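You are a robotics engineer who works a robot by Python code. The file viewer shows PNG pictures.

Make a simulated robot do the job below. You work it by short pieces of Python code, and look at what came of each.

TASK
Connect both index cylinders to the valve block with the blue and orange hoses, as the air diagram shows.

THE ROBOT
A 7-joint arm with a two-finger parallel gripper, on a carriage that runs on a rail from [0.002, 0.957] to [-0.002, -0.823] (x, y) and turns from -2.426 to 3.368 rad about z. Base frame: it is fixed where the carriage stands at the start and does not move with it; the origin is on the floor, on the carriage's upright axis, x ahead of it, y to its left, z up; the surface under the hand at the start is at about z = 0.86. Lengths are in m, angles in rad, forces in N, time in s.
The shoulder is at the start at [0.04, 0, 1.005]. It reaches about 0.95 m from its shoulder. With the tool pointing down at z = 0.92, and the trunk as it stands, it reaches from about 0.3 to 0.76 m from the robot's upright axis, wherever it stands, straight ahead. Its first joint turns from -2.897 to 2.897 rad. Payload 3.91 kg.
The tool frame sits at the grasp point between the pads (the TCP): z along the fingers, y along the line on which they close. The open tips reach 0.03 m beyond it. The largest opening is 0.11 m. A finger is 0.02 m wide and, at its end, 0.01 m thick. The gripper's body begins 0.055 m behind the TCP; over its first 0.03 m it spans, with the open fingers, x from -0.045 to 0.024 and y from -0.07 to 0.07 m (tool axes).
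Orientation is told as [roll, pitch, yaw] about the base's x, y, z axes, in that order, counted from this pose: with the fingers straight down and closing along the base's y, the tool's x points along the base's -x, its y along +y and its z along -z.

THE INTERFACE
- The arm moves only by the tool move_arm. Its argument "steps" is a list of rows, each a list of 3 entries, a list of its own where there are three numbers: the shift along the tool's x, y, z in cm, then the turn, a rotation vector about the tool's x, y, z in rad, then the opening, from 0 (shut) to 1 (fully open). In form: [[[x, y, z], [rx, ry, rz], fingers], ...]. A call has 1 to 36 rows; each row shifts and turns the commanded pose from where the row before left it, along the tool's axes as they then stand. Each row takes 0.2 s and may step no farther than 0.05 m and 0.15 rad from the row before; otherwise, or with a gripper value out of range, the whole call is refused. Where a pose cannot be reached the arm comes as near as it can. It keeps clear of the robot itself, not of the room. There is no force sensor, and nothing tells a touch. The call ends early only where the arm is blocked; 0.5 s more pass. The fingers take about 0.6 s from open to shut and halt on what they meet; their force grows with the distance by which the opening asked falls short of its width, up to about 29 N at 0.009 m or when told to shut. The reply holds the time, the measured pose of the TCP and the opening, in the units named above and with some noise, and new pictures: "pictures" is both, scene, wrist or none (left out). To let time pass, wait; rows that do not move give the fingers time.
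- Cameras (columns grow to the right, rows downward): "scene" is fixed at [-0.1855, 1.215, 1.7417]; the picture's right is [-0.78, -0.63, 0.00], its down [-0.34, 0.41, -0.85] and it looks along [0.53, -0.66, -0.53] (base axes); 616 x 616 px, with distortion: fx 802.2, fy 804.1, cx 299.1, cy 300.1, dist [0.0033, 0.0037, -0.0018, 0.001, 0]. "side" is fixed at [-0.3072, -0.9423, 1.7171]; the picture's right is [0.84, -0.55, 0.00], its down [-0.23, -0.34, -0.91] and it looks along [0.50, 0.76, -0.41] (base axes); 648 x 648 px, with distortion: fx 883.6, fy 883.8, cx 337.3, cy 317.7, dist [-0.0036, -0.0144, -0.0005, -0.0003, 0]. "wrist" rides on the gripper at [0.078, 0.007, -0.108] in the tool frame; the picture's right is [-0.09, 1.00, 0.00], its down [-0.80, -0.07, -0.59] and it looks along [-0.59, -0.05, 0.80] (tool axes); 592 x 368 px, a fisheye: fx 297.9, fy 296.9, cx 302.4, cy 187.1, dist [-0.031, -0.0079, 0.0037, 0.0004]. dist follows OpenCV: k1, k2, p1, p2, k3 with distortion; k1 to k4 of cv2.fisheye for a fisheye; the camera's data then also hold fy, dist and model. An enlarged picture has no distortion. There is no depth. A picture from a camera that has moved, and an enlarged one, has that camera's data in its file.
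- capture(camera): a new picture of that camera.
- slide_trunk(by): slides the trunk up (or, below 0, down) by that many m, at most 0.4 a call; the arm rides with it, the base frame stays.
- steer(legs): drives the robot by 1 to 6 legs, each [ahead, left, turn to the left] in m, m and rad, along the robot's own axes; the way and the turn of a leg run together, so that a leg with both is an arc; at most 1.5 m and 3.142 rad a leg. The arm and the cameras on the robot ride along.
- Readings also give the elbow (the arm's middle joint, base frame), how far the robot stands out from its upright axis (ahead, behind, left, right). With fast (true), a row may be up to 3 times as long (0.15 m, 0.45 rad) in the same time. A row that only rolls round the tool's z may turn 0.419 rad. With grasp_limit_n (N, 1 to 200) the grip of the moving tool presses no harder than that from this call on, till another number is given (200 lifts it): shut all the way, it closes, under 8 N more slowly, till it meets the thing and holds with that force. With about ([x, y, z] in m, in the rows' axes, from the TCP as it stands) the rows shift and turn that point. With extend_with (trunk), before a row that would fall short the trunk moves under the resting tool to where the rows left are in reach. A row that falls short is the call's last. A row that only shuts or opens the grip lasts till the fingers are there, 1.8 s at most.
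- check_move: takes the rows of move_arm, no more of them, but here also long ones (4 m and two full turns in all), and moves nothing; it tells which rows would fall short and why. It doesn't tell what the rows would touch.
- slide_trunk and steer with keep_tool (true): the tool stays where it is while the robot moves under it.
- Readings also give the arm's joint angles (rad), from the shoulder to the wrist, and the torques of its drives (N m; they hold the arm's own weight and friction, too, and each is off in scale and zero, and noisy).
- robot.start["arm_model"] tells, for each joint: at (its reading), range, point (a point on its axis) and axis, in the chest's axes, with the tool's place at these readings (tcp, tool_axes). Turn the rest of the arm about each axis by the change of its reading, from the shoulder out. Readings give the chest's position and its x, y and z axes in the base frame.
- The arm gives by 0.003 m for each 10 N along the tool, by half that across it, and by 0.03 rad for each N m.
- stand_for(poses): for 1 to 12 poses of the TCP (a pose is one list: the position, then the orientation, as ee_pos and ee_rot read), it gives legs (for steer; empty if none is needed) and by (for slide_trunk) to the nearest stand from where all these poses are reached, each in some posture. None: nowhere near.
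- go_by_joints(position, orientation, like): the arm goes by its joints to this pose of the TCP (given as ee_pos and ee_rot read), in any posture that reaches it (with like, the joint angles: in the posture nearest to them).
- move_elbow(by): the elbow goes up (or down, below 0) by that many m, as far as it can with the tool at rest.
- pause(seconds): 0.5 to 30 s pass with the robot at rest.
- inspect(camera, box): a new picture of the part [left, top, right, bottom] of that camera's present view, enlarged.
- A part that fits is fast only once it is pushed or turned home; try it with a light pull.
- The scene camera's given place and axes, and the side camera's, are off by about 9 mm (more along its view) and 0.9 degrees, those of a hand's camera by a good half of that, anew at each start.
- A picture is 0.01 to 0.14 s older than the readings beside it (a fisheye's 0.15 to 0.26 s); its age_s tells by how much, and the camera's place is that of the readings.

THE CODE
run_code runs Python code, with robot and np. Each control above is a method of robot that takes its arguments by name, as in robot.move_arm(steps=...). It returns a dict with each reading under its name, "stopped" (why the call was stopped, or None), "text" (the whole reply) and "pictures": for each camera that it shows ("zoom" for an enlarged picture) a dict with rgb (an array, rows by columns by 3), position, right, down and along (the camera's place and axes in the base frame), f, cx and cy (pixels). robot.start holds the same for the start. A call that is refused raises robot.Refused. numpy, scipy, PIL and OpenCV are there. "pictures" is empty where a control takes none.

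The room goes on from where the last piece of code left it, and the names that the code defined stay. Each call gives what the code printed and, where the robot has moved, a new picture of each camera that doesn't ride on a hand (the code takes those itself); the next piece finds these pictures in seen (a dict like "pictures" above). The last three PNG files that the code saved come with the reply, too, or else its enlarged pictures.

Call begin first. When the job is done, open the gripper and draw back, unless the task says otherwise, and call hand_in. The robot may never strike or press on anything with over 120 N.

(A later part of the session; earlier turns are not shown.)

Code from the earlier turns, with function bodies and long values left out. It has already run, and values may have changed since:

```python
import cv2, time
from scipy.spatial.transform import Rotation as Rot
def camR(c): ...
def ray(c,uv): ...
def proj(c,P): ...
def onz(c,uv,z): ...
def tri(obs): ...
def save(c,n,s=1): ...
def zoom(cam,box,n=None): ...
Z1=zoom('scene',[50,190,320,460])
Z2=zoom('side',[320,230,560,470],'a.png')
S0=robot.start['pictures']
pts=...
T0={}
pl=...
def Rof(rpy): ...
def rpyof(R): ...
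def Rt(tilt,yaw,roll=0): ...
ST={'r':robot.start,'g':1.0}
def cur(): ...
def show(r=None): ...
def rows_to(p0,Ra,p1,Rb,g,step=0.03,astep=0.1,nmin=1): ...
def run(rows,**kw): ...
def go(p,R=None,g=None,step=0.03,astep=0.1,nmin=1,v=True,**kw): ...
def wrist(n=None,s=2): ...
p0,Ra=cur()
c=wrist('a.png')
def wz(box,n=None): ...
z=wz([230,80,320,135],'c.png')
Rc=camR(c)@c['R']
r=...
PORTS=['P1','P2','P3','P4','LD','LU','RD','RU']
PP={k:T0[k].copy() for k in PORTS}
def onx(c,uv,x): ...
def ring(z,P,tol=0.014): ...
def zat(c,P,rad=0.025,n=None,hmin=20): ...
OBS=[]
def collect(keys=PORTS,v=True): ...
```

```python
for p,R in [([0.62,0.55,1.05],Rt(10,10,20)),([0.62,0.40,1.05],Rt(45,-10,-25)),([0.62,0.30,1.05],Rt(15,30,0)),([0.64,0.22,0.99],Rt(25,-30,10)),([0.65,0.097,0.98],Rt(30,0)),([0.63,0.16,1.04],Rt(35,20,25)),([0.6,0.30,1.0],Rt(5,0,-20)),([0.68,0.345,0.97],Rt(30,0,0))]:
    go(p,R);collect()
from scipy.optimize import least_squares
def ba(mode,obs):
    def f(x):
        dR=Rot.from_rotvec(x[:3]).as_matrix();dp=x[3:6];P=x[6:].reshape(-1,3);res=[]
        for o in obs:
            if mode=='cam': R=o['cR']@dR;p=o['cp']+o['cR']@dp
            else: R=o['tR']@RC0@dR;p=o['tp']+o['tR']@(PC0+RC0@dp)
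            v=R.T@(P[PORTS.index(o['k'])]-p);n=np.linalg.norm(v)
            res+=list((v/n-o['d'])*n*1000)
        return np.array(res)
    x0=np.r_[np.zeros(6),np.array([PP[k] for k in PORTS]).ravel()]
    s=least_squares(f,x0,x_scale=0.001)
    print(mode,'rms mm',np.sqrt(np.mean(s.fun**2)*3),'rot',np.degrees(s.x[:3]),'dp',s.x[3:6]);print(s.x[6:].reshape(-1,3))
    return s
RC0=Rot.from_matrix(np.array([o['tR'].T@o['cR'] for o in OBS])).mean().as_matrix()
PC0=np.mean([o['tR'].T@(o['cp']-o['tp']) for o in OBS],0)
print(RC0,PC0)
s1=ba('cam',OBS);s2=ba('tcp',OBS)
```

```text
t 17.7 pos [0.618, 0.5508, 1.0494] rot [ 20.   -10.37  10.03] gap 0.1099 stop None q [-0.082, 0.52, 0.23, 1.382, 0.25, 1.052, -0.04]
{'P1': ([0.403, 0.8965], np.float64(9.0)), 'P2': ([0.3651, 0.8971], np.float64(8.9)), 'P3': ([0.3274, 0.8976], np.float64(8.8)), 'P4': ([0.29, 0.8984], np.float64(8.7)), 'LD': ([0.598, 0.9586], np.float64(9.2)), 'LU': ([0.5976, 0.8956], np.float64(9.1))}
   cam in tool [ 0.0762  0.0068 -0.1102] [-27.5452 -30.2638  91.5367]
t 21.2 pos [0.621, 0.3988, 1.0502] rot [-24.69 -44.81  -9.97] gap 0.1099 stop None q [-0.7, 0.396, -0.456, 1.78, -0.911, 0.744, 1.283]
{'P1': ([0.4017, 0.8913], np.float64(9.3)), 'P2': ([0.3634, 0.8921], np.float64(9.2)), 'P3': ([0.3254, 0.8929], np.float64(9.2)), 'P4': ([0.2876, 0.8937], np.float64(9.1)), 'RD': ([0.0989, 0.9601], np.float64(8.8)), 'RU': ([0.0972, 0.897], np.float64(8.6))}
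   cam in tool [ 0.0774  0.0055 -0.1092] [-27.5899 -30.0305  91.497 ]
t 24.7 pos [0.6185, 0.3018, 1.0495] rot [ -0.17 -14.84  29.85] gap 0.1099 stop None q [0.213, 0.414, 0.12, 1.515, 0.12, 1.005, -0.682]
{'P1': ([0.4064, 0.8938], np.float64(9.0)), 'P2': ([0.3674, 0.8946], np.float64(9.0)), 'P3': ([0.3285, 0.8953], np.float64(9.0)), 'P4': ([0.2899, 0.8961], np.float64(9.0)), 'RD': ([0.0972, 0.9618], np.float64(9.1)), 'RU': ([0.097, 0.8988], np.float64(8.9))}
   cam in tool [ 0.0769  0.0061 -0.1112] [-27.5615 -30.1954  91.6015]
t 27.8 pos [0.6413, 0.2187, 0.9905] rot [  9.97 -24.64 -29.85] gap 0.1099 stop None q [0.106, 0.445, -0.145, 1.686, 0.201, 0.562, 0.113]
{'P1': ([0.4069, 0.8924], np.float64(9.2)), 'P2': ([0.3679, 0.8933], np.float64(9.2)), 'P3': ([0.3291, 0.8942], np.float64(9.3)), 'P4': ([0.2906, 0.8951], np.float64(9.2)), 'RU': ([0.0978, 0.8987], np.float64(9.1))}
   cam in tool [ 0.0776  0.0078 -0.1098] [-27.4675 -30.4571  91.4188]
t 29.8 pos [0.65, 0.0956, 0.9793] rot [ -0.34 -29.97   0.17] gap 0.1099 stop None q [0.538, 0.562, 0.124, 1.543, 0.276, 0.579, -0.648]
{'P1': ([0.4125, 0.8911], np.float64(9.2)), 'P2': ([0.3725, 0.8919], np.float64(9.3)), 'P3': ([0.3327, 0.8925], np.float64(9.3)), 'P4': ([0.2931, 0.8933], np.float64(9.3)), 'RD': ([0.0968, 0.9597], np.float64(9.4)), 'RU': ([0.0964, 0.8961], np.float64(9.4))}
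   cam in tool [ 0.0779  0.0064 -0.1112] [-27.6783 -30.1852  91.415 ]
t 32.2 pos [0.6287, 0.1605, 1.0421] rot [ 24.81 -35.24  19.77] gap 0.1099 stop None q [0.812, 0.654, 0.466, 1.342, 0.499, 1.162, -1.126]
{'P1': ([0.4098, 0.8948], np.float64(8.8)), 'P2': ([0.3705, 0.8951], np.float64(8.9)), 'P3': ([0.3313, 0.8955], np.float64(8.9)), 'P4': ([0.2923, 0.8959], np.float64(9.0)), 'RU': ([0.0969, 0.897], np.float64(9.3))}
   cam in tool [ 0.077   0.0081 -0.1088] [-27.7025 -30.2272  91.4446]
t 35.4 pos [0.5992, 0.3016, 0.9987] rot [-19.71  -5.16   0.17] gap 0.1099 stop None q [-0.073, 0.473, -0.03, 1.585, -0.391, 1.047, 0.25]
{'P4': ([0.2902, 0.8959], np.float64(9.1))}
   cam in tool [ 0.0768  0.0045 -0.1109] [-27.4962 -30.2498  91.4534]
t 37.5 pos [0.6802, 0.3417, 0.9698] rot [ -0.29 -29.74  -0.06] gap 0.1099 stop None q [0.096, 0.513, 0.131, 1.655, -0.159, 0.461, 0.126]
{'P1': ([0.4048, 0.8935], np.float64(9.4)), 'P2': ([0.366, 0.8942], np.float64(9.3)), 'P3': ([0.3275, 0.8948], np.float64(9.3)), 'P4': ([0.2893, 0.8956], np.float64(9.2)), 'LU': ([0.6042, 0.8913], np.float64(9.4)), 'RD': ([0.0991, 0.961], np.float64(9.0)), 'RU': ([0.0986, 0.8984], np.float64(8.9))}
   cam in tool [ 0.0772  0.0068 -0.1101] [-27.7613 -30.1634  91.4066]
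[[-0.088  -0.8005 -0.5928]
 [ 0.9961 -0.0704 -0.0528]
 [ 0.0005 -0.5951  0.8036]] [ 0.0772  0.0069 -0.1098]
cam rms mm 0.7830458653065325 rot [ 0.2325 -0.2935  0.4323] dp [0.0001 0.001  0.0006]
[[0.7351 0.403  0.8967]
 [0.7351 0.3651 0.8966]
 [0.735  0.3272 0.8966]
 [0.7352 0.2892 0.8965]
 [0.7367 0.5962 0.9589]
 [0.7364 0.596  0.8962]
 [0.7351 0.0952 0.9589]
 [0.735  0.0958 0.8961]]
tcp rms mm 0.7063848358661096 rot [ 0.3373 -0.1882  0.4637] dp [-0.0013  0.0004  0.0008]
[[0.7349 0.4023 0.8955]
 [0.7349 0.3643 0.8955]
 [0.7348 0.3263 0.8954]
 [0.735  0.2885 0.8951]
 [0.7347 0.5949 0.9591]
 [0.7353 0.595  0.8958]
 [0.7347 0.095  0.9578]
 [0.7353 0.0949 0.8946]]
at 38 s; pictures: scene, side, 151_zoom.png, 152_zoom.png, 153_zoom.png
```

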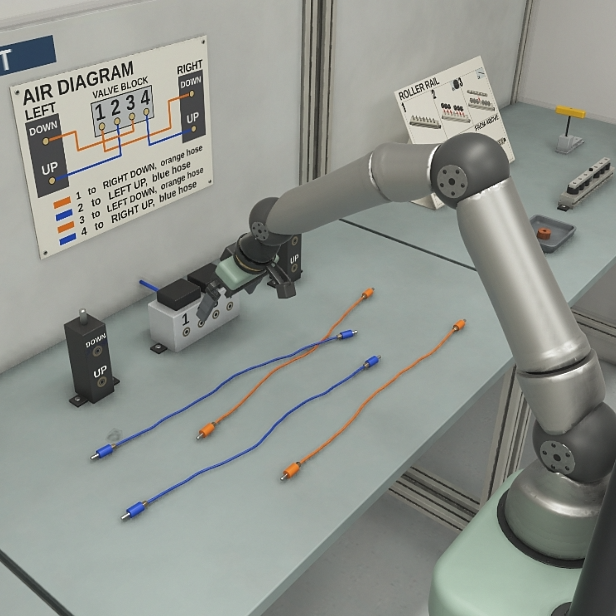

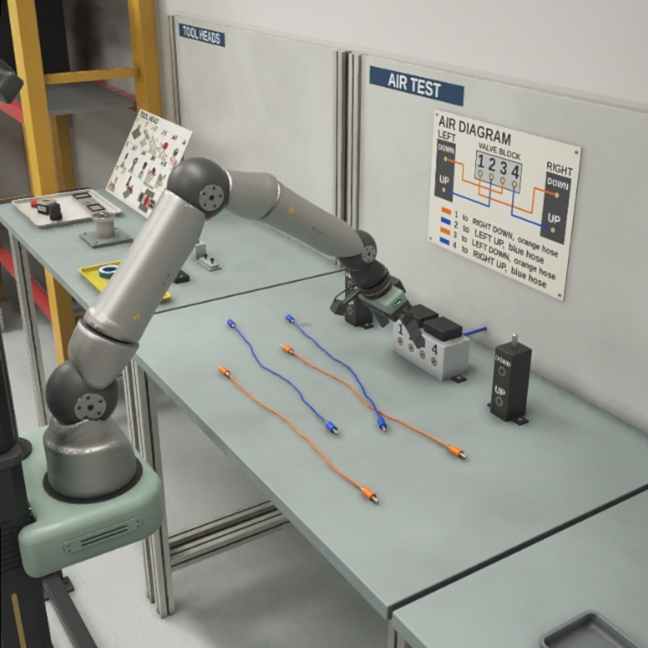

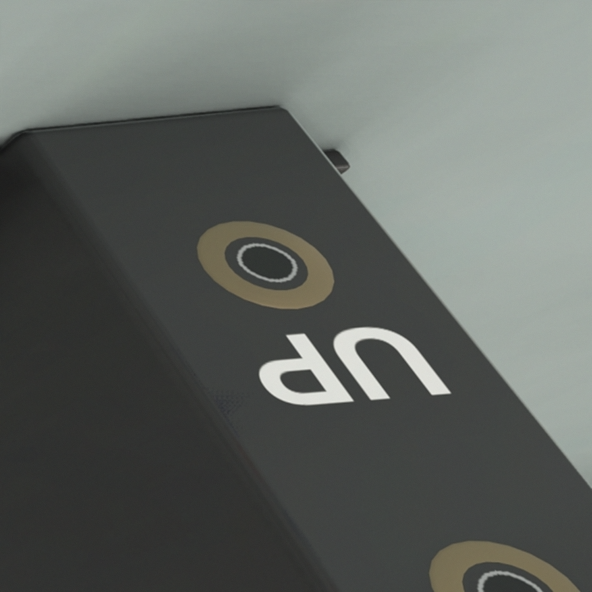

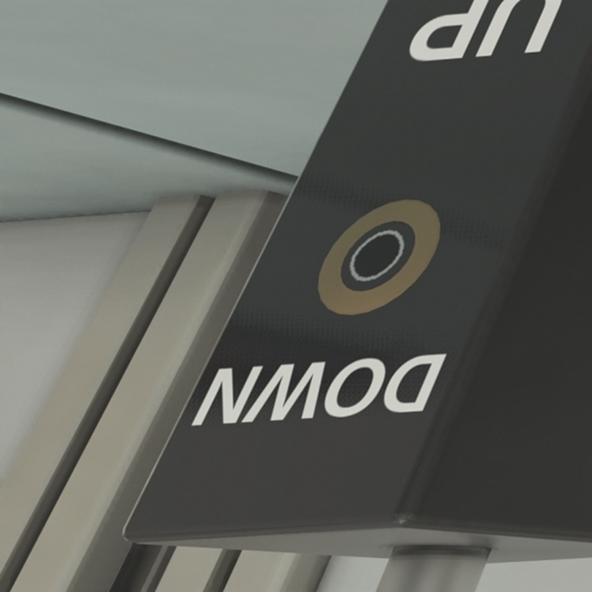

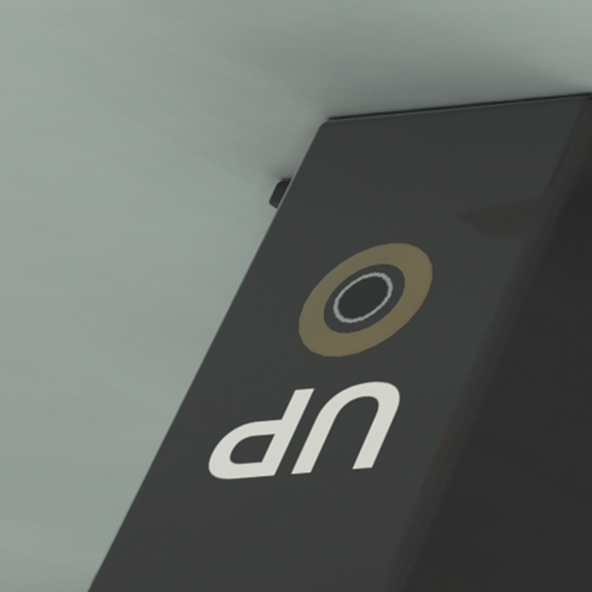

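```python
PP={'P1':[.735,.4023,.8955],'P2':[.735,.3643,.8955],'P3':[.735,.3263,.8955],'P4':[.735,.2883,.8955],'LD':[.735,.595,.9586],'LU':[.735,.595,.8955],'RD':[.735,.095,.9584],'RU':[.735,.095,.8953]}
PP={k:np.array(v) for k,v in PP.items()}
RC=RC0@Rot.from_rotvec(s2.x[:3]).as_matrix(); PC=PC0+RC0@s2.x[3:6]
dRc=Rot.from_rotvec(s1.x[:3]).as_matrix(); dpc=s1.x[3:6]
print(RC,PC)
def setcam(c,p,R):
    c['position']=np.array(p);c['right'],c['down'],c['along']=R.T.copy();return c
def fix(c):
    if 'raw' in c: return c
    c['raw']=(np.array(c['position']),camR(c).T)
    Ra=c['R']@RC;pa=c['tcp']+c['R']@PC
    Rb=c['raw'][1]@dRc;pb=c['raw'][0]+c['raw'][1]@dpc+np.array([0,-0.0008,-0.0008])
    return setcam(c,(pa+pb)/2,Rot.from_matrix(np.array([Ra,Rb])).mean().as_matrix())
def intool(c):
    d=dict(c);return setcam(d,PC,RC)
def wrist(n=None,s=2):
    c=robot.capture(camera='wrist')['pictures']['wrist']
    c['tcp'],c['R']=cur()
    if n: save(c,n,s)
    return fix(c)
def wz(box,n=None):
    c=zoom('wrist',box,n); c['tcp'],c['R']=cur(); return fix(c)
def settle(t=0.5):
    ST['r']=robot.pause(seconds=t)
go([0.62,0.45,1.0],Rt(30,20))
go([0.625,0.66,0.96],Rt(30,80),g=0.35);settle()
c=wrist('a.png')
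za=zat(c,np.array([0.6312,0.6874,0.868]),0.04,'b.png')
zf=wz([250,100,360,210],'c.png')
ct=intool(zf)
g=ST['r']['finger_gap'];print(g)
for sy in (-1,1):
  for sx in (-1,1): print(sx,sy,proj(ct,[sx*.01,sy*g/2,.03]))
```

```text
[[-0.0965 -0.8033 -0.5877]
 [ 0.9953 -0.0788 -0.0557]
 [-0.0016 -0.5904  0.8071]] [ 0.0765  0.0056 -0.1094]
t 39.3 pos [0.6201, 0.4521, 1.0018] rot [ -0.29 -29.85  20.  ] gap 0.1099 stop None q [0.129, 0.375, 0.353, 1.801, -0.093, 0.471, -0.11]
t 42.0 pos [0.6249, 0.6593, 0.9595] rot [  0.   -30.37  80.39] gap 0.0384 stop None q [0.101, 0.822, 0.784, 1.377, -0.147, 0.799, -0.911]
0.0384
-1 -1 [127.6566 369.6507]
1 -1 [ 96.515  201.0539]
-1 1 [485.5585 339.8158]
1 1 [481.8676 166.5051]
at 42 s; pictures: scene, side, a.png, b.png, c.png
```

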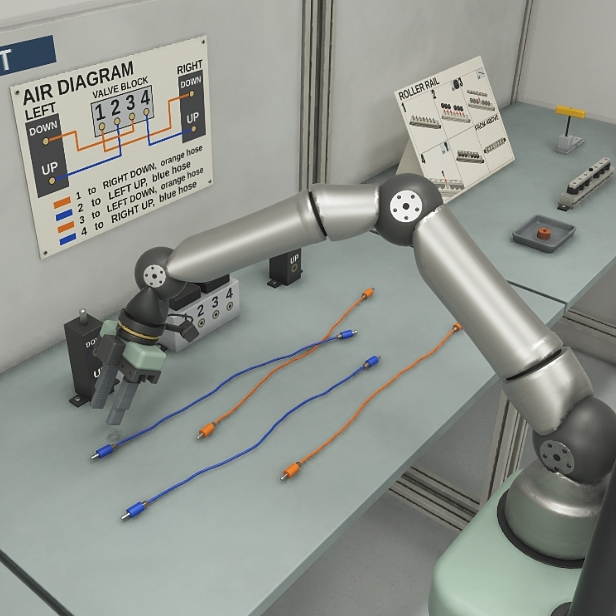

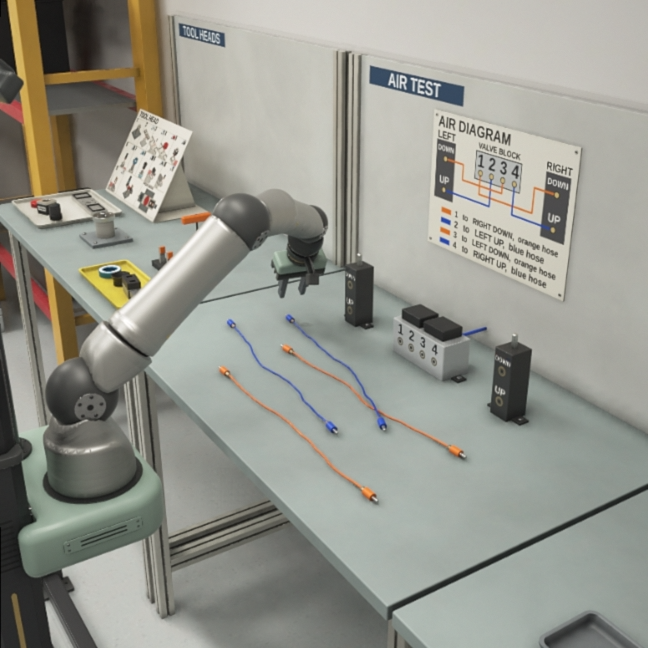

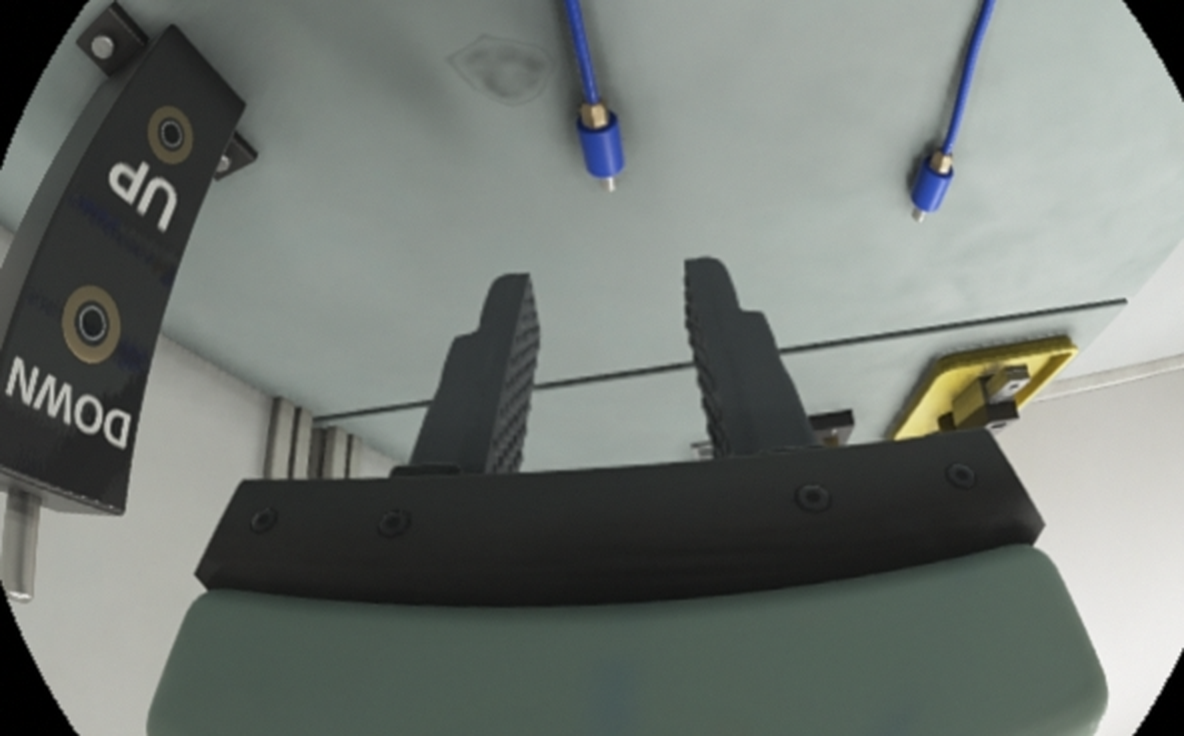

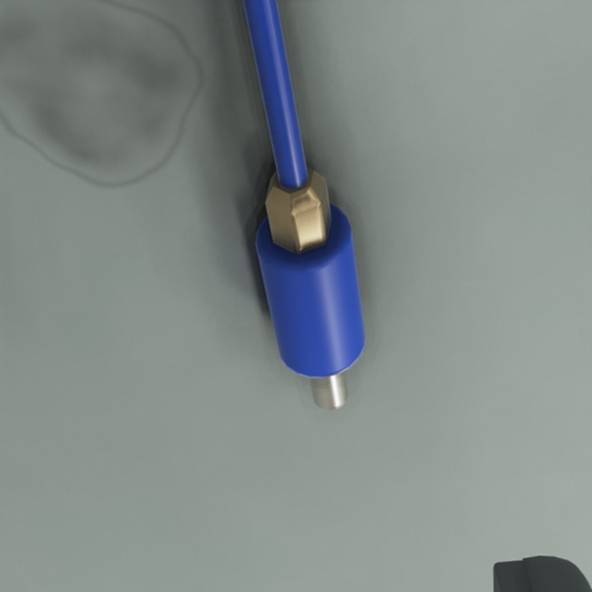

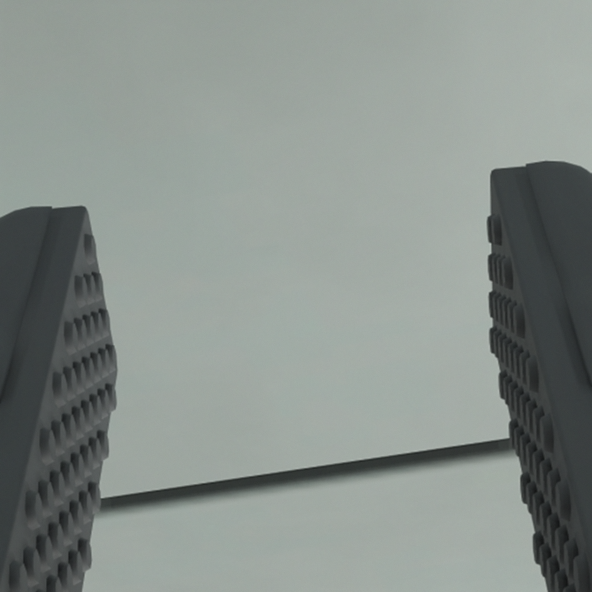

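```python
def cmask(rgb,col):
    im=rgb.astype(float);R_,G_,B_=im[...,0],im[...,1],im[...,2];s=im.sum(2)/3+20
    if col=='b': v=(B_-(R_+G_)/2)/s; m=v>0.32
    else: v=(R_-G_)/s; m=(v>0.36)&(R_-B_>0.6*s)
    return m.astype(np.uint8)
def axis(h,pt): return np.array([np.cos(h)*np.cos(pt),np.sin(h)*np.cos(pt),np.sin(pt)])
def circ(C,a,r,n=48):
    u=np.cross(a,[0.01,0.02,1]);u/=np.linalg.norm(u);w=np.cross(a,u);t=np.linspace(0,2*np.pi,n,endpoint=False)
    return C+r*(np.outer(np.cos(t),u)+np.outer(np.sin(t),w))
def hullpts(c,C,a,r,s0,s1):
    U=proj(c,np.r_[circ(C+a*s0,a,r),circ(C+a*s1,a,r)])
    from scipy.spatial import ConvexHull
    H=ConvexHull(U);return U[H.vertices],H.equations
def bodypts(z,col,C,r=0.008):
    m=cmask(z['rgb'],col)
    d=(C-z['position'])@z['along'];k=int(z['f']*0.0062/d)|1
    mo=cv2.morphologyEx(m,cv2.MORPH_OPEN,cv2.getStructuringElement(cv2.MORPH_ELLIPSE,(k,k)))
    n,lab,st,cen=cv2.connectedComponentsWithStats(mo)
    if n<2: return None
    u=proj(z,C);i=1+np.argmin(np.linalg.norm(cen[1:]-u,axis=1))
    mm=(cv2.dilate((lab==i).astype(np.uint8),np.ones((k//2|1,k//2|1),np.uint8))&m)
    cs,_=cv2.findContours(mm,cv2.RETR_EXTERNAL,cv2.CHAIN_APPROX_NONE)
    q=max(cs,key=len)[:,0,:].astype(float)
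    h=cv2.convexHull(q.astype(np.float32))
    keep=[cv2.pointPolygonTest(h,(float(a),float(b)),True)<2.0 for a,b in q]
    return q[keep][::3],cen[i]
DIM=dict(r=0.008,L=0.025,tr=0.003,tl=0.014)
def fitplug(views,col,C0,h0,free,pt0=0.):
    base=dict(x=C0[0],y=C0[1],z=C0[2],h=h0,pt=pt0,r=DIM['r'],L=DIM['L'])
    Q=[bodypts(z,col,np.array(C0))[0] for z in views]
    def un(x):
        d=dict(base);d.update(zip(free,x));return d
    def f(x):
        d=un(x);C=np.array([d['x'],d['y'],d['z']]);a=axis(d['h'],d['pt']);res=[]
        for z,q in zip(views,Q):
            _,E=hullpts(z,C,a,d['r'],-d['L']/2,d['L']/2)
            res.append(((q@E[:,:2].T+E[:,2]).max(1)+0.5)*((C-z['position'])@z['along'])/z['f']*1000)
        return np.concatenate(res)
    xs=[0.05 if k in('h','pt') else 0.001 for k in free]
    s=least_squares(f,[base[k] for k in free],x_scale=xs,loss='soft_l1',f_scale=1.0,diff_step=None)
    s=least_squares(f,s.x,x_scale=xs,loss='cauchy',f_scale=0.2)
    d=un(s.x);d['C']=np.array([d['x'],d['y'],d['z']]);d['a']=axis(d['h'],d['pt']);d['med']=np.median(abs(s.fun))
    print('C',d['C'],'h %.1f pt %.1f r %.2f L %.2f med %.2f'%(np.degrees(d['h']),np.degrees(d['pt']),d['r']*1e3,d['L']*1e3,d['med']))
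    return d
def overlay(z,d,extra=()):
    im=z['rgb'].copy()
    for r,s0,s1 in [(d['r'],-d['L']/2,d['L']/2),(DIM['tr'],d['L']/2,d['L']/2+DIM['tl'])]:
        U,_=hullpts(z,d['C'],d['a'],r,s0,s1);cv2.polylines(im,[(U*16).astype(np.int32)],True,(255,255,0),1,cv2.LINE_AA,4)
    for P in extra:
        u=proj(z,P);cv2.drawMarker(im,(int(round(u[0])),int(round(u[1]))),(255,0,0),cv2.MARKER_CROSS,14,1)
    return im
C0=np.array([0.6312,0.6874,0.868])
go([0.61,0.70,0.95],Rt(5,70));settle();zb=zat(wrist(),C0,0.04)
go([0.62,0.69,0.95],Rt(10,5));settle();zc=zat(wrist(),C0,0.04)
d=fitplug([za,zb,zc],'b',C0,np.radians(80),['x','y','z','h','pt','r','L'])
save(np.hstack([overlay(z,d) for z in (za,zb,zc)]),'a.png')
```

```text
t 43.9 pos [0.6091, 0.6982, 0.9517] rot [ 0.   -4.98 69.84] gap 0.0384 stop None q [-0.304, 0.867, 0.483, 1.079, -0.337, 1.201, -0.489]
t 47.2 pos [0.6199, 0.6912, 0.9492] rot [-0.06 -9.91  4.76] gap 0.0384 stop None q [-0.475, 0.792, 0.169, 1.154, -0.237, 1.059, 0.6]
C [0.6275 0.6816 0.8659] h 84.4 pt 3.8 r 6.99 L 22.35 med 0.12
at 48 s; pictures: scene, side, a.png
```

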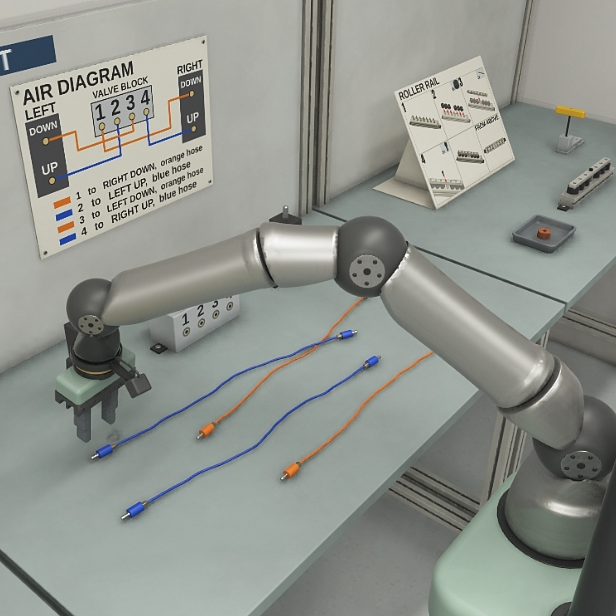

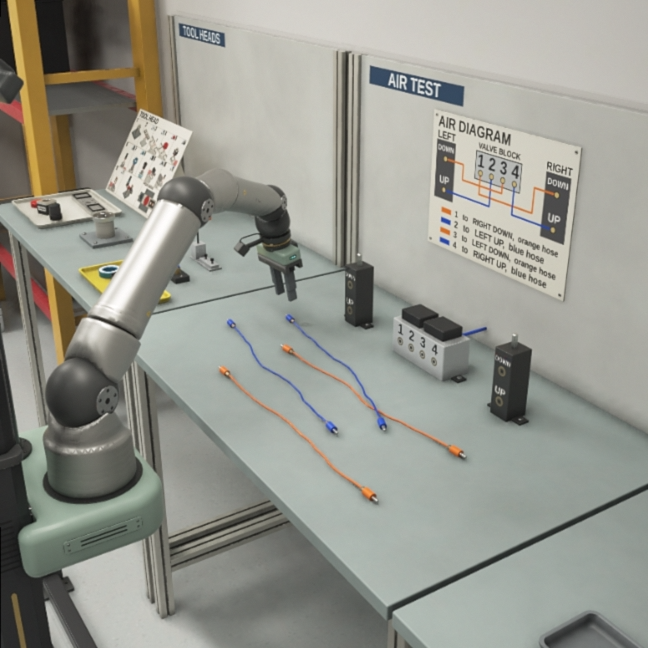

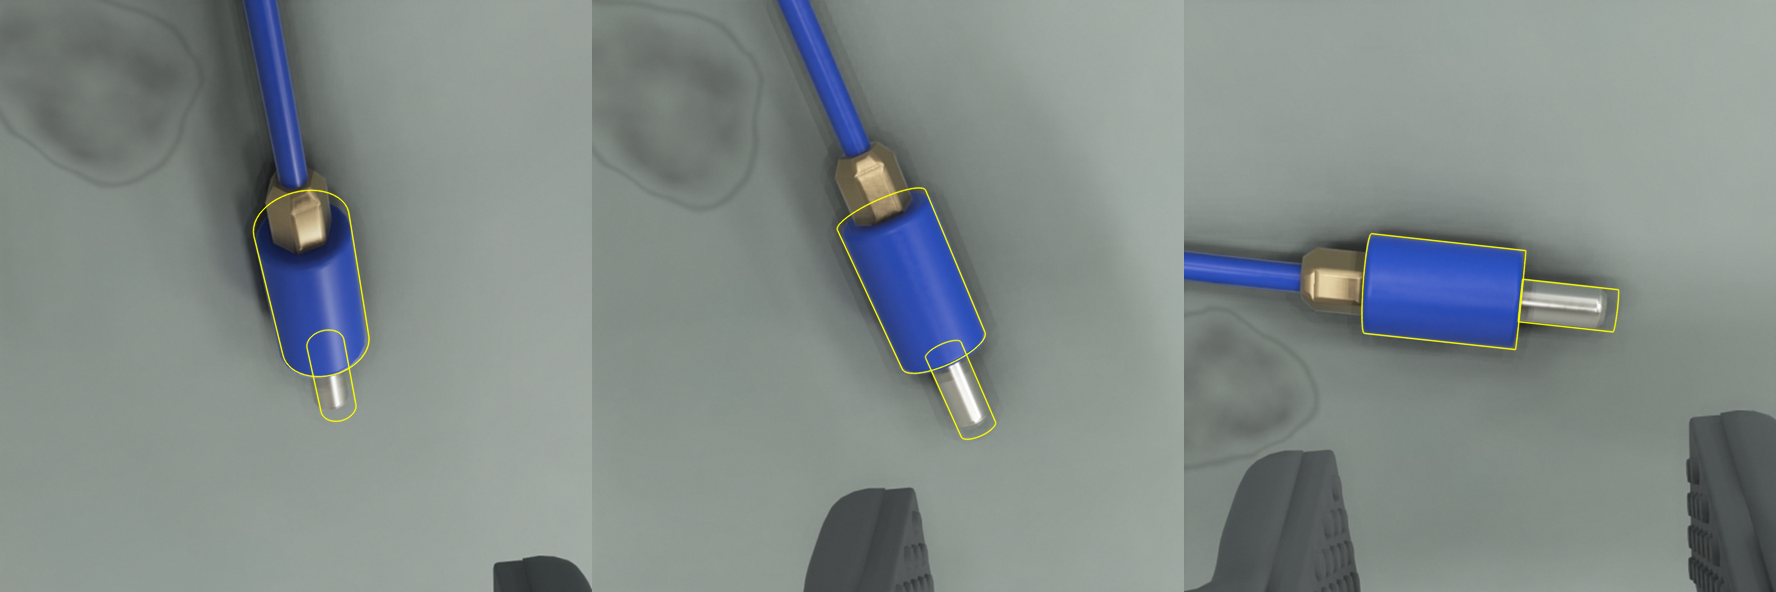

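```python
DIM.update(r=0.007,L=0.022,tr=0.0028,tl=0.013)
d=fitplug([za,zb,zc],'b',d['C'],d['h'],['x','y','z','h'])
for z in (za,zb,zc): fitplug([z],'b',d['C'],d['h'],['x','y','h'])
FIXC={}
for name,Z,i in (('scene',Z1,0),('side',Z2,1)):
    P=[PP[k] for k in PORTS];U=[pts[k][i] for k in PORTS]
    def f(x):
        c=dict(Z);setcam(c,Z['position']+x[3:],Rot.from_rotvec(x[:3]).as_matrix()@camR(Z).T)
        r=((proj(c,P)-U)/0.6).ravel()
        c=dict(S0[name]);setcam(c,Z['position']+x[3:],Rot.from_rotvec(x[:3]).as_matrix()@camR(Z).T)
        r2=(proj(c,d['C'])-pl['B1L'][i])/1.0
        return np.r_[r,r2,x[:3]/0.01,x[3:]/0.007]
    s=least_squares(f,np.zeros(6));print(name,np.degrees(s.x[:3]),s.x[3:],s.fun[:18].round(1))
    FIXC[name]=(Z['position']+s.x[3:],Rot.from_rotvec(s.x[:3]).as_matrix()@camR(Z).T)
def fcam(name): return setcam(dict(S0[name]),*FIXC[name])
def fz(name,P,rad=0.05,n=None):
    c=fcam(name);u=proj(c,P);h=c['f']*rad/np.linalg.norm(P-c['position']);W=c['rgb'].shape[0]
    b=np.clip([u[0]-h,u[1]-h,u[0]+h,u[1]+h],0,W)
    return setcam(zoom(name,b,n),*FIXC[name])
ZP=0.866
def grasp_pose(C,h,tilt,clear=0.0015,back=0.002):
    th=np.radians(tilt);R=Rt(tilt,np.degrees(h));a=axis(h,0)
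    fwd=0.01*np.cos(th)+0.03*np.sin(th)   # front corner ahead of TCP
    p=np.array(C)+a*(DIM['L']/2-back-fwd)
    p[2]=ZP-0.007+clear+0.01*np.sin(th)+0.03*np.cos(th)
    return p,R
pg,Rg=grasp_pose(d['C'],d['h'],29)
print(pg)
go(pg+[0,0,0.05],Rg,g=0.3);go(pg+[0,0,0.018],Rg);settle()
z=zat(wrist('a.png'),d['C'],0.04)
d2=fitplug([z],'b',np.r_[d['C'][:2],ZP],d['h'],['x','y','h'])
d3=fitplug([z],'b',np.r_[d['C'][:2],ZP],d['h'],['x','y','z','h'])
save(np.hstack([overlay(z,d2),cv2.resize(fz('scene',d['C'])['rgb'],(592,592)),cv2.resize(fz('side',d['C'])['rgb'],(592,592))]),'b.png')
```

```text
C [0.6273 0.6813 0.8662] h 82.8 pt 0.0 r 7.00 L 22.00 med 0.11
C [0.6277 0.6818 0.8662] h 82.7 pt 0.0 r 7.00 L 22.00 med 0.06
C [0.6273 0.6819 0.8662] h 82.8 pt 0.0 r 7.00 L 22.00 med 0.04
C [0.6273 0.6812 0.8662] h 82.8 pt 0.0 r 7.00 L 22.00 med 0.06
scene [-0.3562  0.769   0.5181] [ 0.0029 -0.0094 -0.0085] [-0.1  0.6 -0.   0.4 -0.1 -0.4 -0.4 -0.1  0.7  0.4 -0.3 -0.  -0.1 -0.3  0.2 -0.   0.2 -2. ]
side [-0.1376 -0.0803  0.0735] [ 0.002  -0.0008 -0.0003] [-1.2  0.1 -0.6 -0.1 -0.1 -1.   0.3 -0.8  0.1  0.8  0.7  0.1  0.5  0.6  0.1  0.3  0.6  0.1]
[0.6255 0.6671 0.8916]
t 50.8 pos [0.6263, 0.6661, 0.9421] rot [  0.29 -28.93  82.96] gap 0.0334 stop None q [0.087, 0.885, 0.813, 1.335, -0.225, 0.833, -0.906]
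t 51.8 pos [0.6262, 0.6681, 0.9081] rot [ -0.57 -28.93  82.85] gap 0.0334 stop None q [0.079, 0.915, 0.789, 1.374, -0.241, 0.752, -0.906]
C [0.6281 0.6827 0.866 ] h 82.7 pt 0.0 r 7.00 L 22.00 med 0.07
C [0.6284 0.6844 0.8649] h 82.7 pt 0.0 r 7.00 L 22.00 med 0.05
at 52 s; pictures: scene, side, a.png, b.png
```

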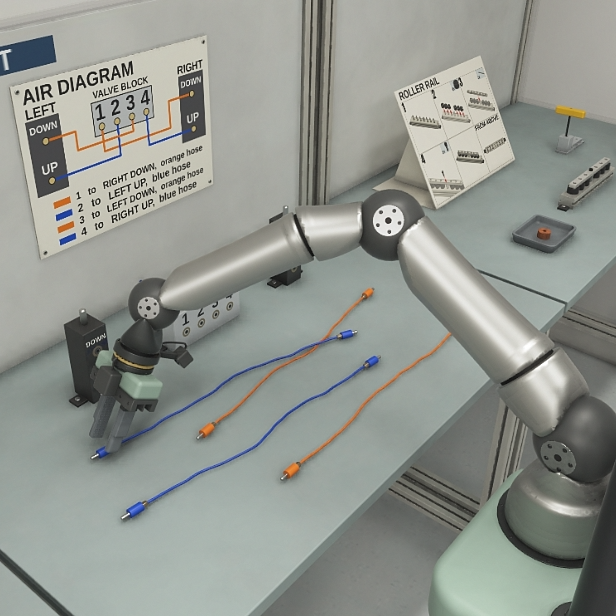

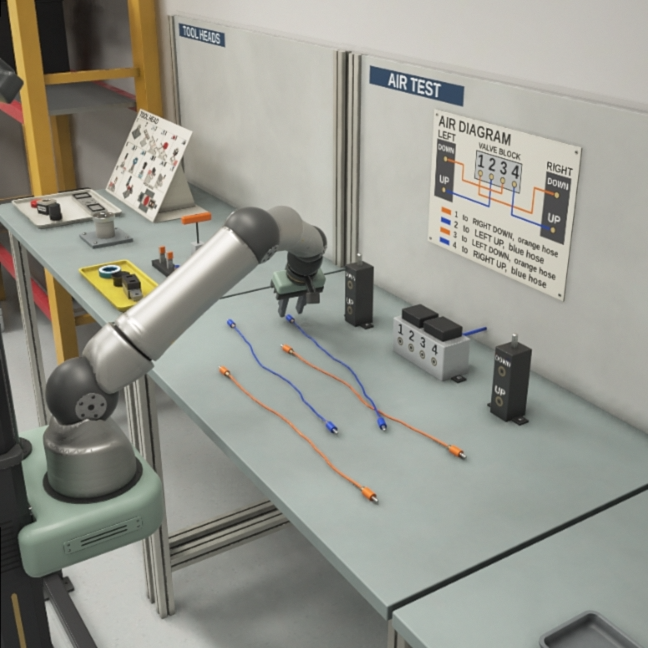

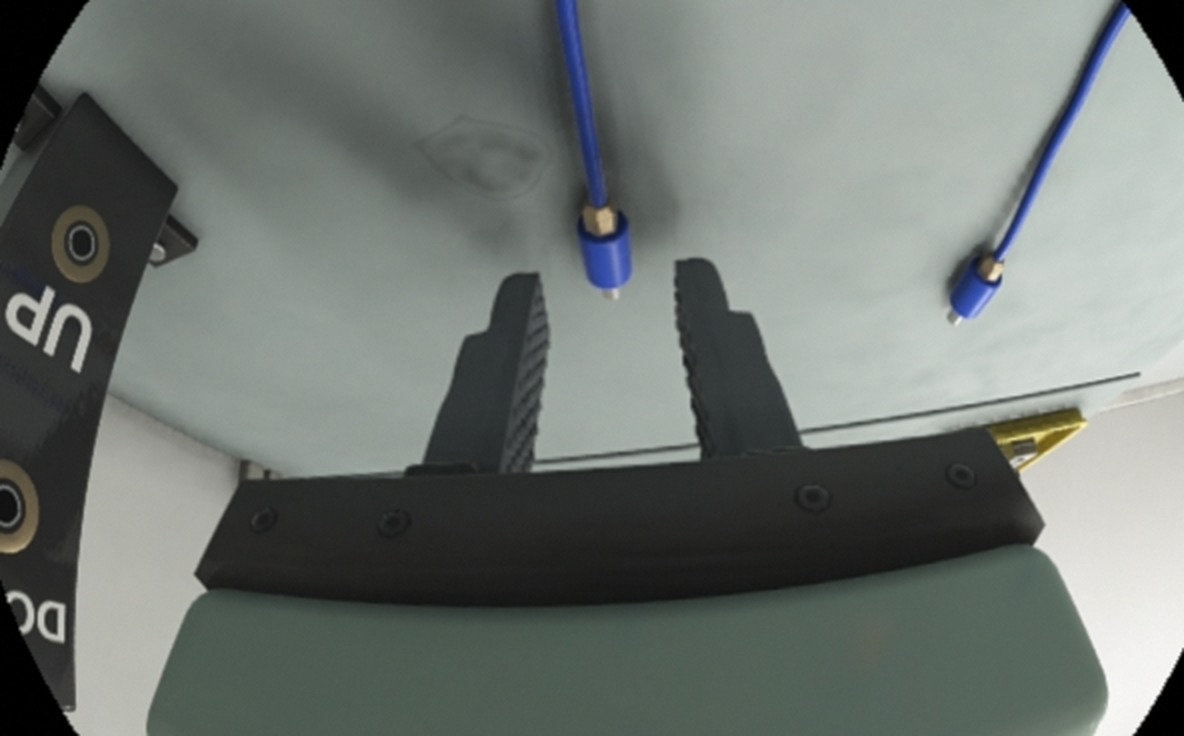

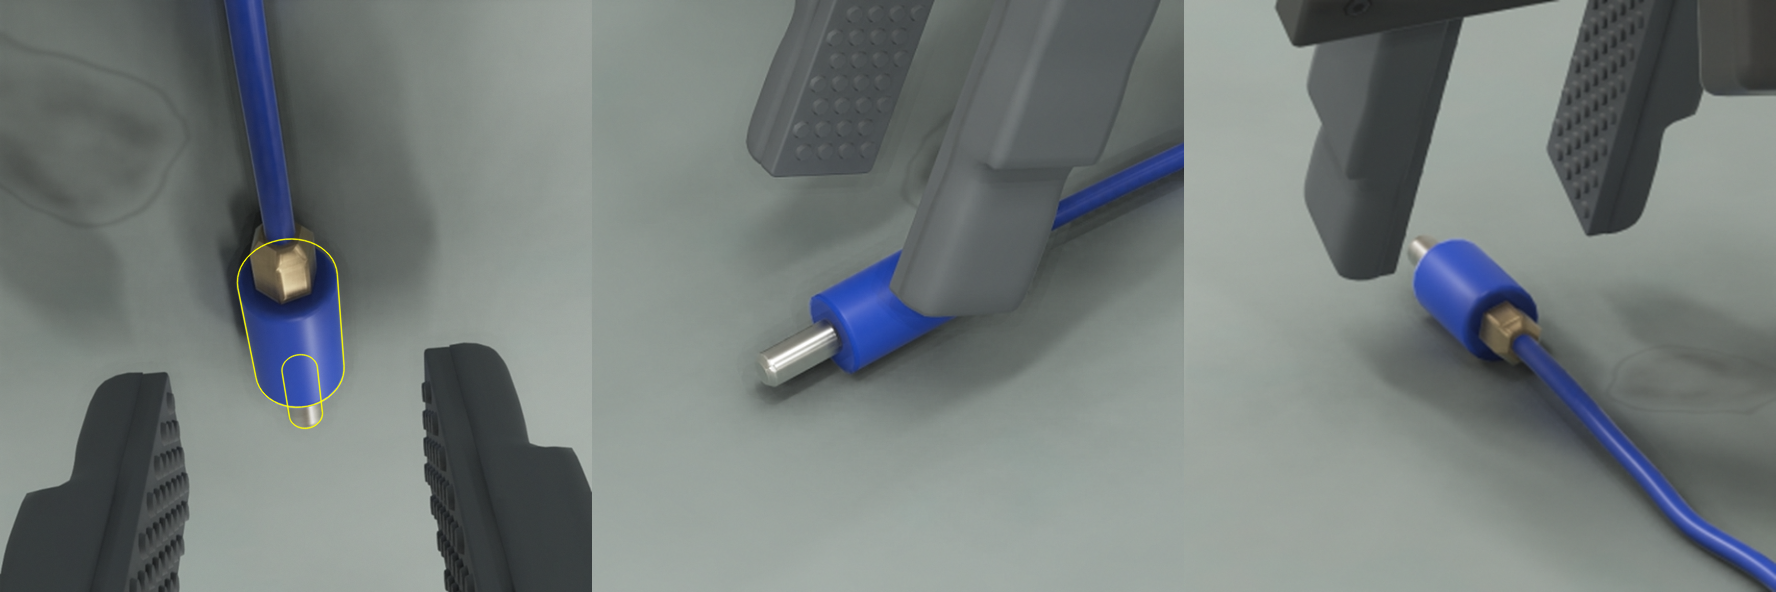

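```python
ST['cp'],ST['cR']=cur()
def mv(p,R=None,g=None,step=0.03,astep=0.1,nmin=1,v=True,gain=0.0,hold=0,**kw):
    p0,Ra=ST['cp'],ST['cR']
    if R is None: R=Ra
    if g is not None: ST['g']=g
    rows=rows_to(p0,Ra,np.array(p,float),R,ST['g'],step,astep,nmin)+[[[0,0,0],[0,0,0],float(ST['g'])]]*hold
    r=run(rows,**kw)
    pm,Rm=cur()
    e=pm-np.array(p);er=Rot.from_matrix(Rm@R.T).as_rotvec()
    if r['stopped'] or np.linalg.norm(e)>0.008:
        print('!! off',e,r['text']);ST['cp'],ST['cR']=pm,Rm
    else:
        ST['cp']=np.array(p,float)+gain*e;ST['cR']=Rot.from_rotvec(gain*er).as_matrix()@R
    if v: print('t',r['time_s'],'pos',pm,'err mm',(e*1e3).round(1),'deg',np.degrees(er).round(2),'gap',r['finger_gap'],'tau',r['joint torques'])
    return r
def plug_in_tool(col,Cw,aw,free=('x','y','z','h')):
    # fit in a level frame that rides with the tool (the commanded pose)
    c=wrist();z=zat(c,Cw,0.03)
    setcam(z,ST['cp']+ST['cR']@PC,ST['cR']@RC)
    return z,fitplug([z],col,Cw,np.arctan2(aw[1],aw[0]),list(free),np.arcsin(aw[2]))
b=ST['cp'].copy()
for dd in [[0,0,0.001],[0,0,0.002],[0,0,0.01],[0,0,0.002],[0.001,0,0.002],[0.002,0,0.002],[0.002,0.001,0.002],[0,0,0.001]]:
    mv(b+dd,hold=2);plug_in_tool('b',d2['C'],d2['a'],('x','y','h'))
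```

```text
t 52.9 pos [0.6251 0.6678 0.9099] err mm [-1.2 -0.3  0.7] deg [0. 0. 0.] gap 0.0334 tau [0.25, -26.85, 5.75, -4.83, 0.33, -0.44, 0.17]
C [0.6286 0.6808 0.866 ] h 82.8 pt 0.0 r 7.00 L 22.00 med 0.08
t 53.6 pos [0.6246 0.6682 0.912 ] err mm [-1.7  0.1  1.8] deg [0. 0. 0.] gap 0.0334 tau [0.27, -26.6, 5.62, -5.09, 0.37, -0.43, 0.14]
C [0.6286 0.6804 0.866 ] h 82.7 pt 0.0 r 7.00 L 22.00 med 0.10
t 54.3 pos [0.6247 0.6681 0.9191] err mm [-1.6  0.   0.9] deg [0. 0. 0.] gap 0.0334 tau [0.13, -26.0, 5.61, -4.99, 0.33, -0.38, 0.15]
C [0.6283 0.6799 0.866 ] h 82.8 pt 0.0 r 7.00 L 22.00 med 0.11
t 55.0 pos [0.6251 0.6675 0.9106] err mm [-1.2 -0.6  0.4] deg [0. 0. 0.] gap 0.0334 tau [0.32, -27.1, 5.62, -4.63, 0.37, -0.46, 0.19]
C [0.6287 0.6803 0.866 ] h 82.7 pt 0.0 r 7.00 L 22.00 med 0.10
t 55.8 pos [0.6267 0.6678 0.9116] err mm [-0.6 -0.3  1.4] deg [0. 0. 0.] gap 0.0334 tau [0.36, -27.14, 5.81, -4.7, 0.39, -0.5, 0.25]
C [0.628  0.6806 0.866 ] h 82.7 pt 0.0 r 7.00 L 22.00 med 0.10
t 56.5 pos [0.6277 0.6673 0.9122] err mm [-0.6 -0.8  2. ] deg [0. 0. 0.] gap 0.0334 tau [0.27, -27.18, 5.7, -4.76, 0.4, -0.52, 0.19]
C [0.6279 0.6802 0.866 ] h 82.7 pt 0.0 r 7.00 L 22.00 med 0.12
t 57.2 pos [0.6275 0.6681 0.9126] err mm [-0.8 -1.   2.4] deg [0. 0. 0.] gap 0.0334 tau [0.56, -26.64, 5.56, -4.92, 0.33, -0.42, 0.16]
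C [0.6283 0.6792 0.866 ] h 82.7 pt 0.0 r 7.00 L 22.00 med 0.14
t 57.9 pos [0.6244 0.6688 0.9091] err mm [-1.9  0.7 -0.1] deg [0. 0. 0.] gap 0.0334 tau [0.25, -27.24, 5.85, -4.76, 0.42, -0.44, 0.13]
C [0.6289 0.6792 0.866 ] h 82.7 pt 0.0 r 7.00 L 22.00 med 0.12
at 58 s; pictures: scene, side, 196_zoom.png, 199_zoom.png, 202_zoom.png
```

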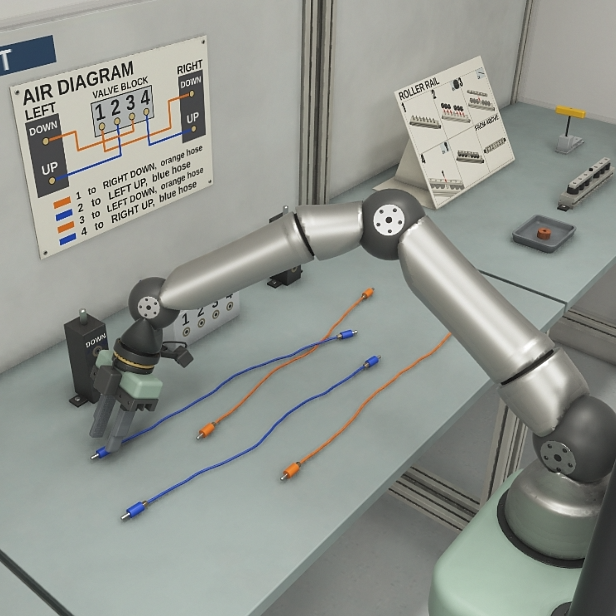

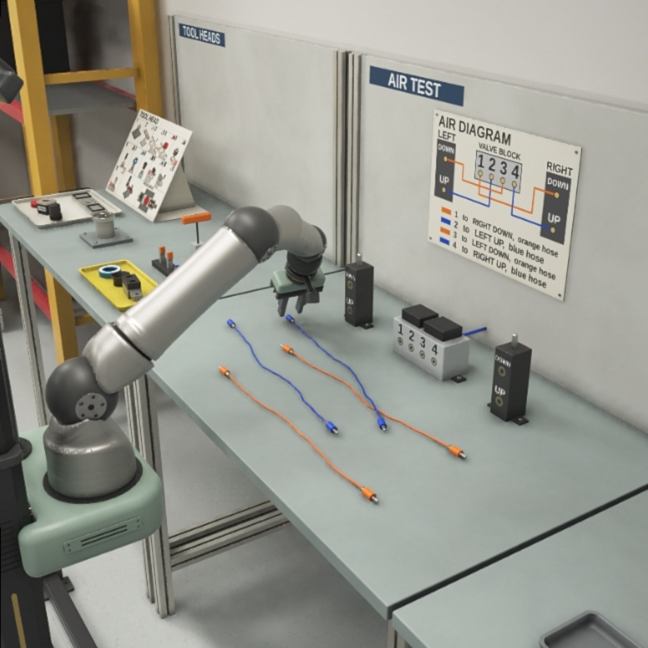

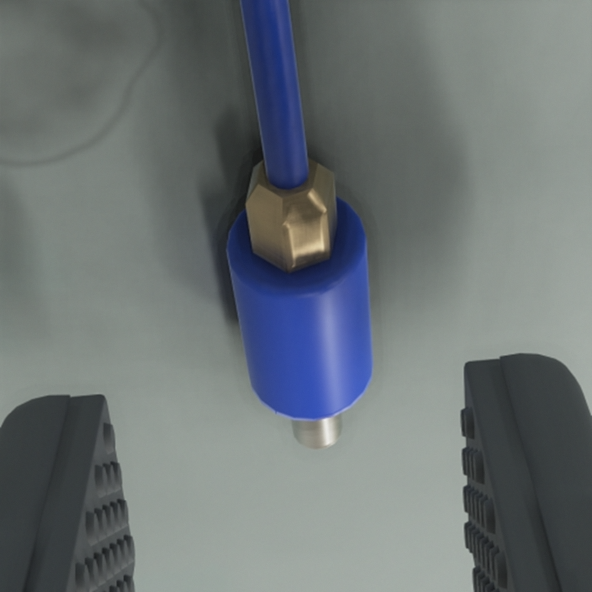

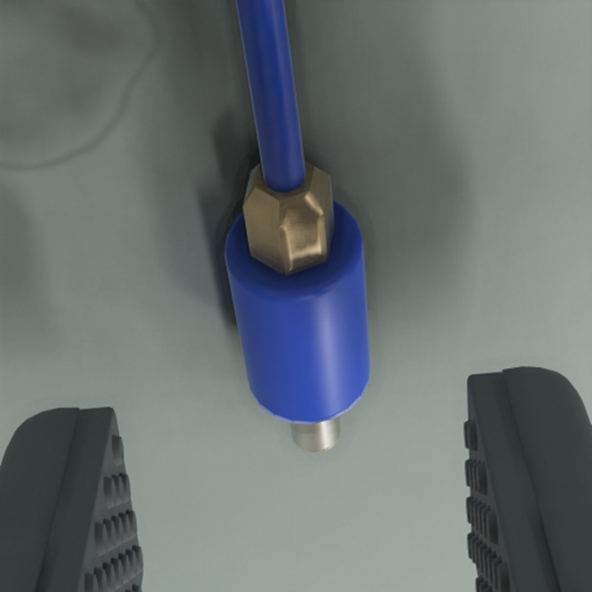

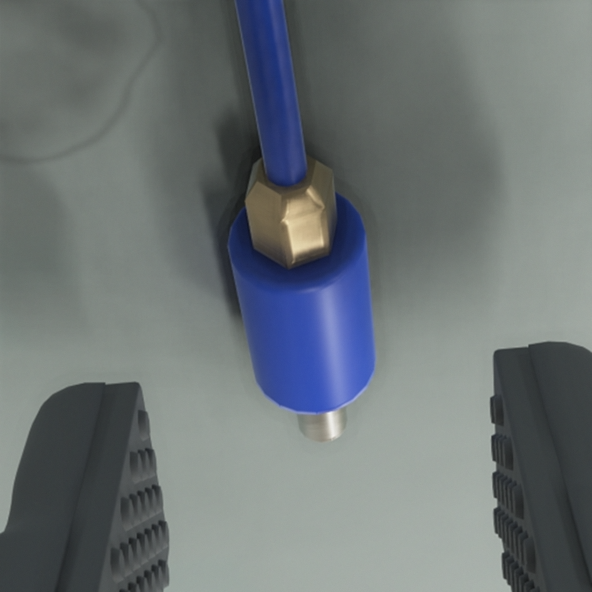

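```python
ST['cp']=ST['cp']+np.array([-0.0012,-0.00035,0.0012])
z,d2=plug_in_tool('b',d2['C'],d2['a'],('x','y','h'))
pg,Rg=grasp_pose(d2['C'],d2['h'],29)
mv(pg+[0,0,0.006],Rg,step=0.01,gain=0.2)
mv(pg,Rg,step=0.003,hold=1)
def trio(P,n,d=None,rad=0.04,extra=()):
    z=zat(wrist(),P,rad)
    ims=[overlay(z,d,extra) if d else z['rgb']]
    for nm in ('scene','side'):
        q=fz(nm,P,rad);ims.append(cv2.resize(overlay(q,d,extra) if d else q['rgb'],(592,592)))
    save(np.hstack(ims),n)
z,d3=plug_in_tool('b',d2['C'],d2['a'],('x','y','z','h'))
trio(d2['C'],'a.png')
```

```text
C [0.628  0.6807 0.866 ] h 82.8 pt 0.0 r 7.00 L 22.00 med 0.06
t 58.8 pos [0.6269 0.666  0.8969] err mm [ 0.7 -0.5 -0.7] deg [-0.1  -0.24 -0.2 ] gap 0.0334 tau [-0.13, -26.54, 5.57, -4.32, 0.33, -0.54, 0.22]
t 59.7 pos [0.6261 0.6664 0.8916] err mm [-0.1 -0.1  0. ] deg [-0.1  -0.24 -0.2 ] gap 0.0334 tau [0.36, -27.13, 5.78, -4.54, 0.33, -0.38, 0.19]
C [0.6286 0.6837 0.8649] h 82.9 pt 0.0 r 7.00 L 22.00 med 0.04
at 60 s; pictures: scene, side, a.png
```

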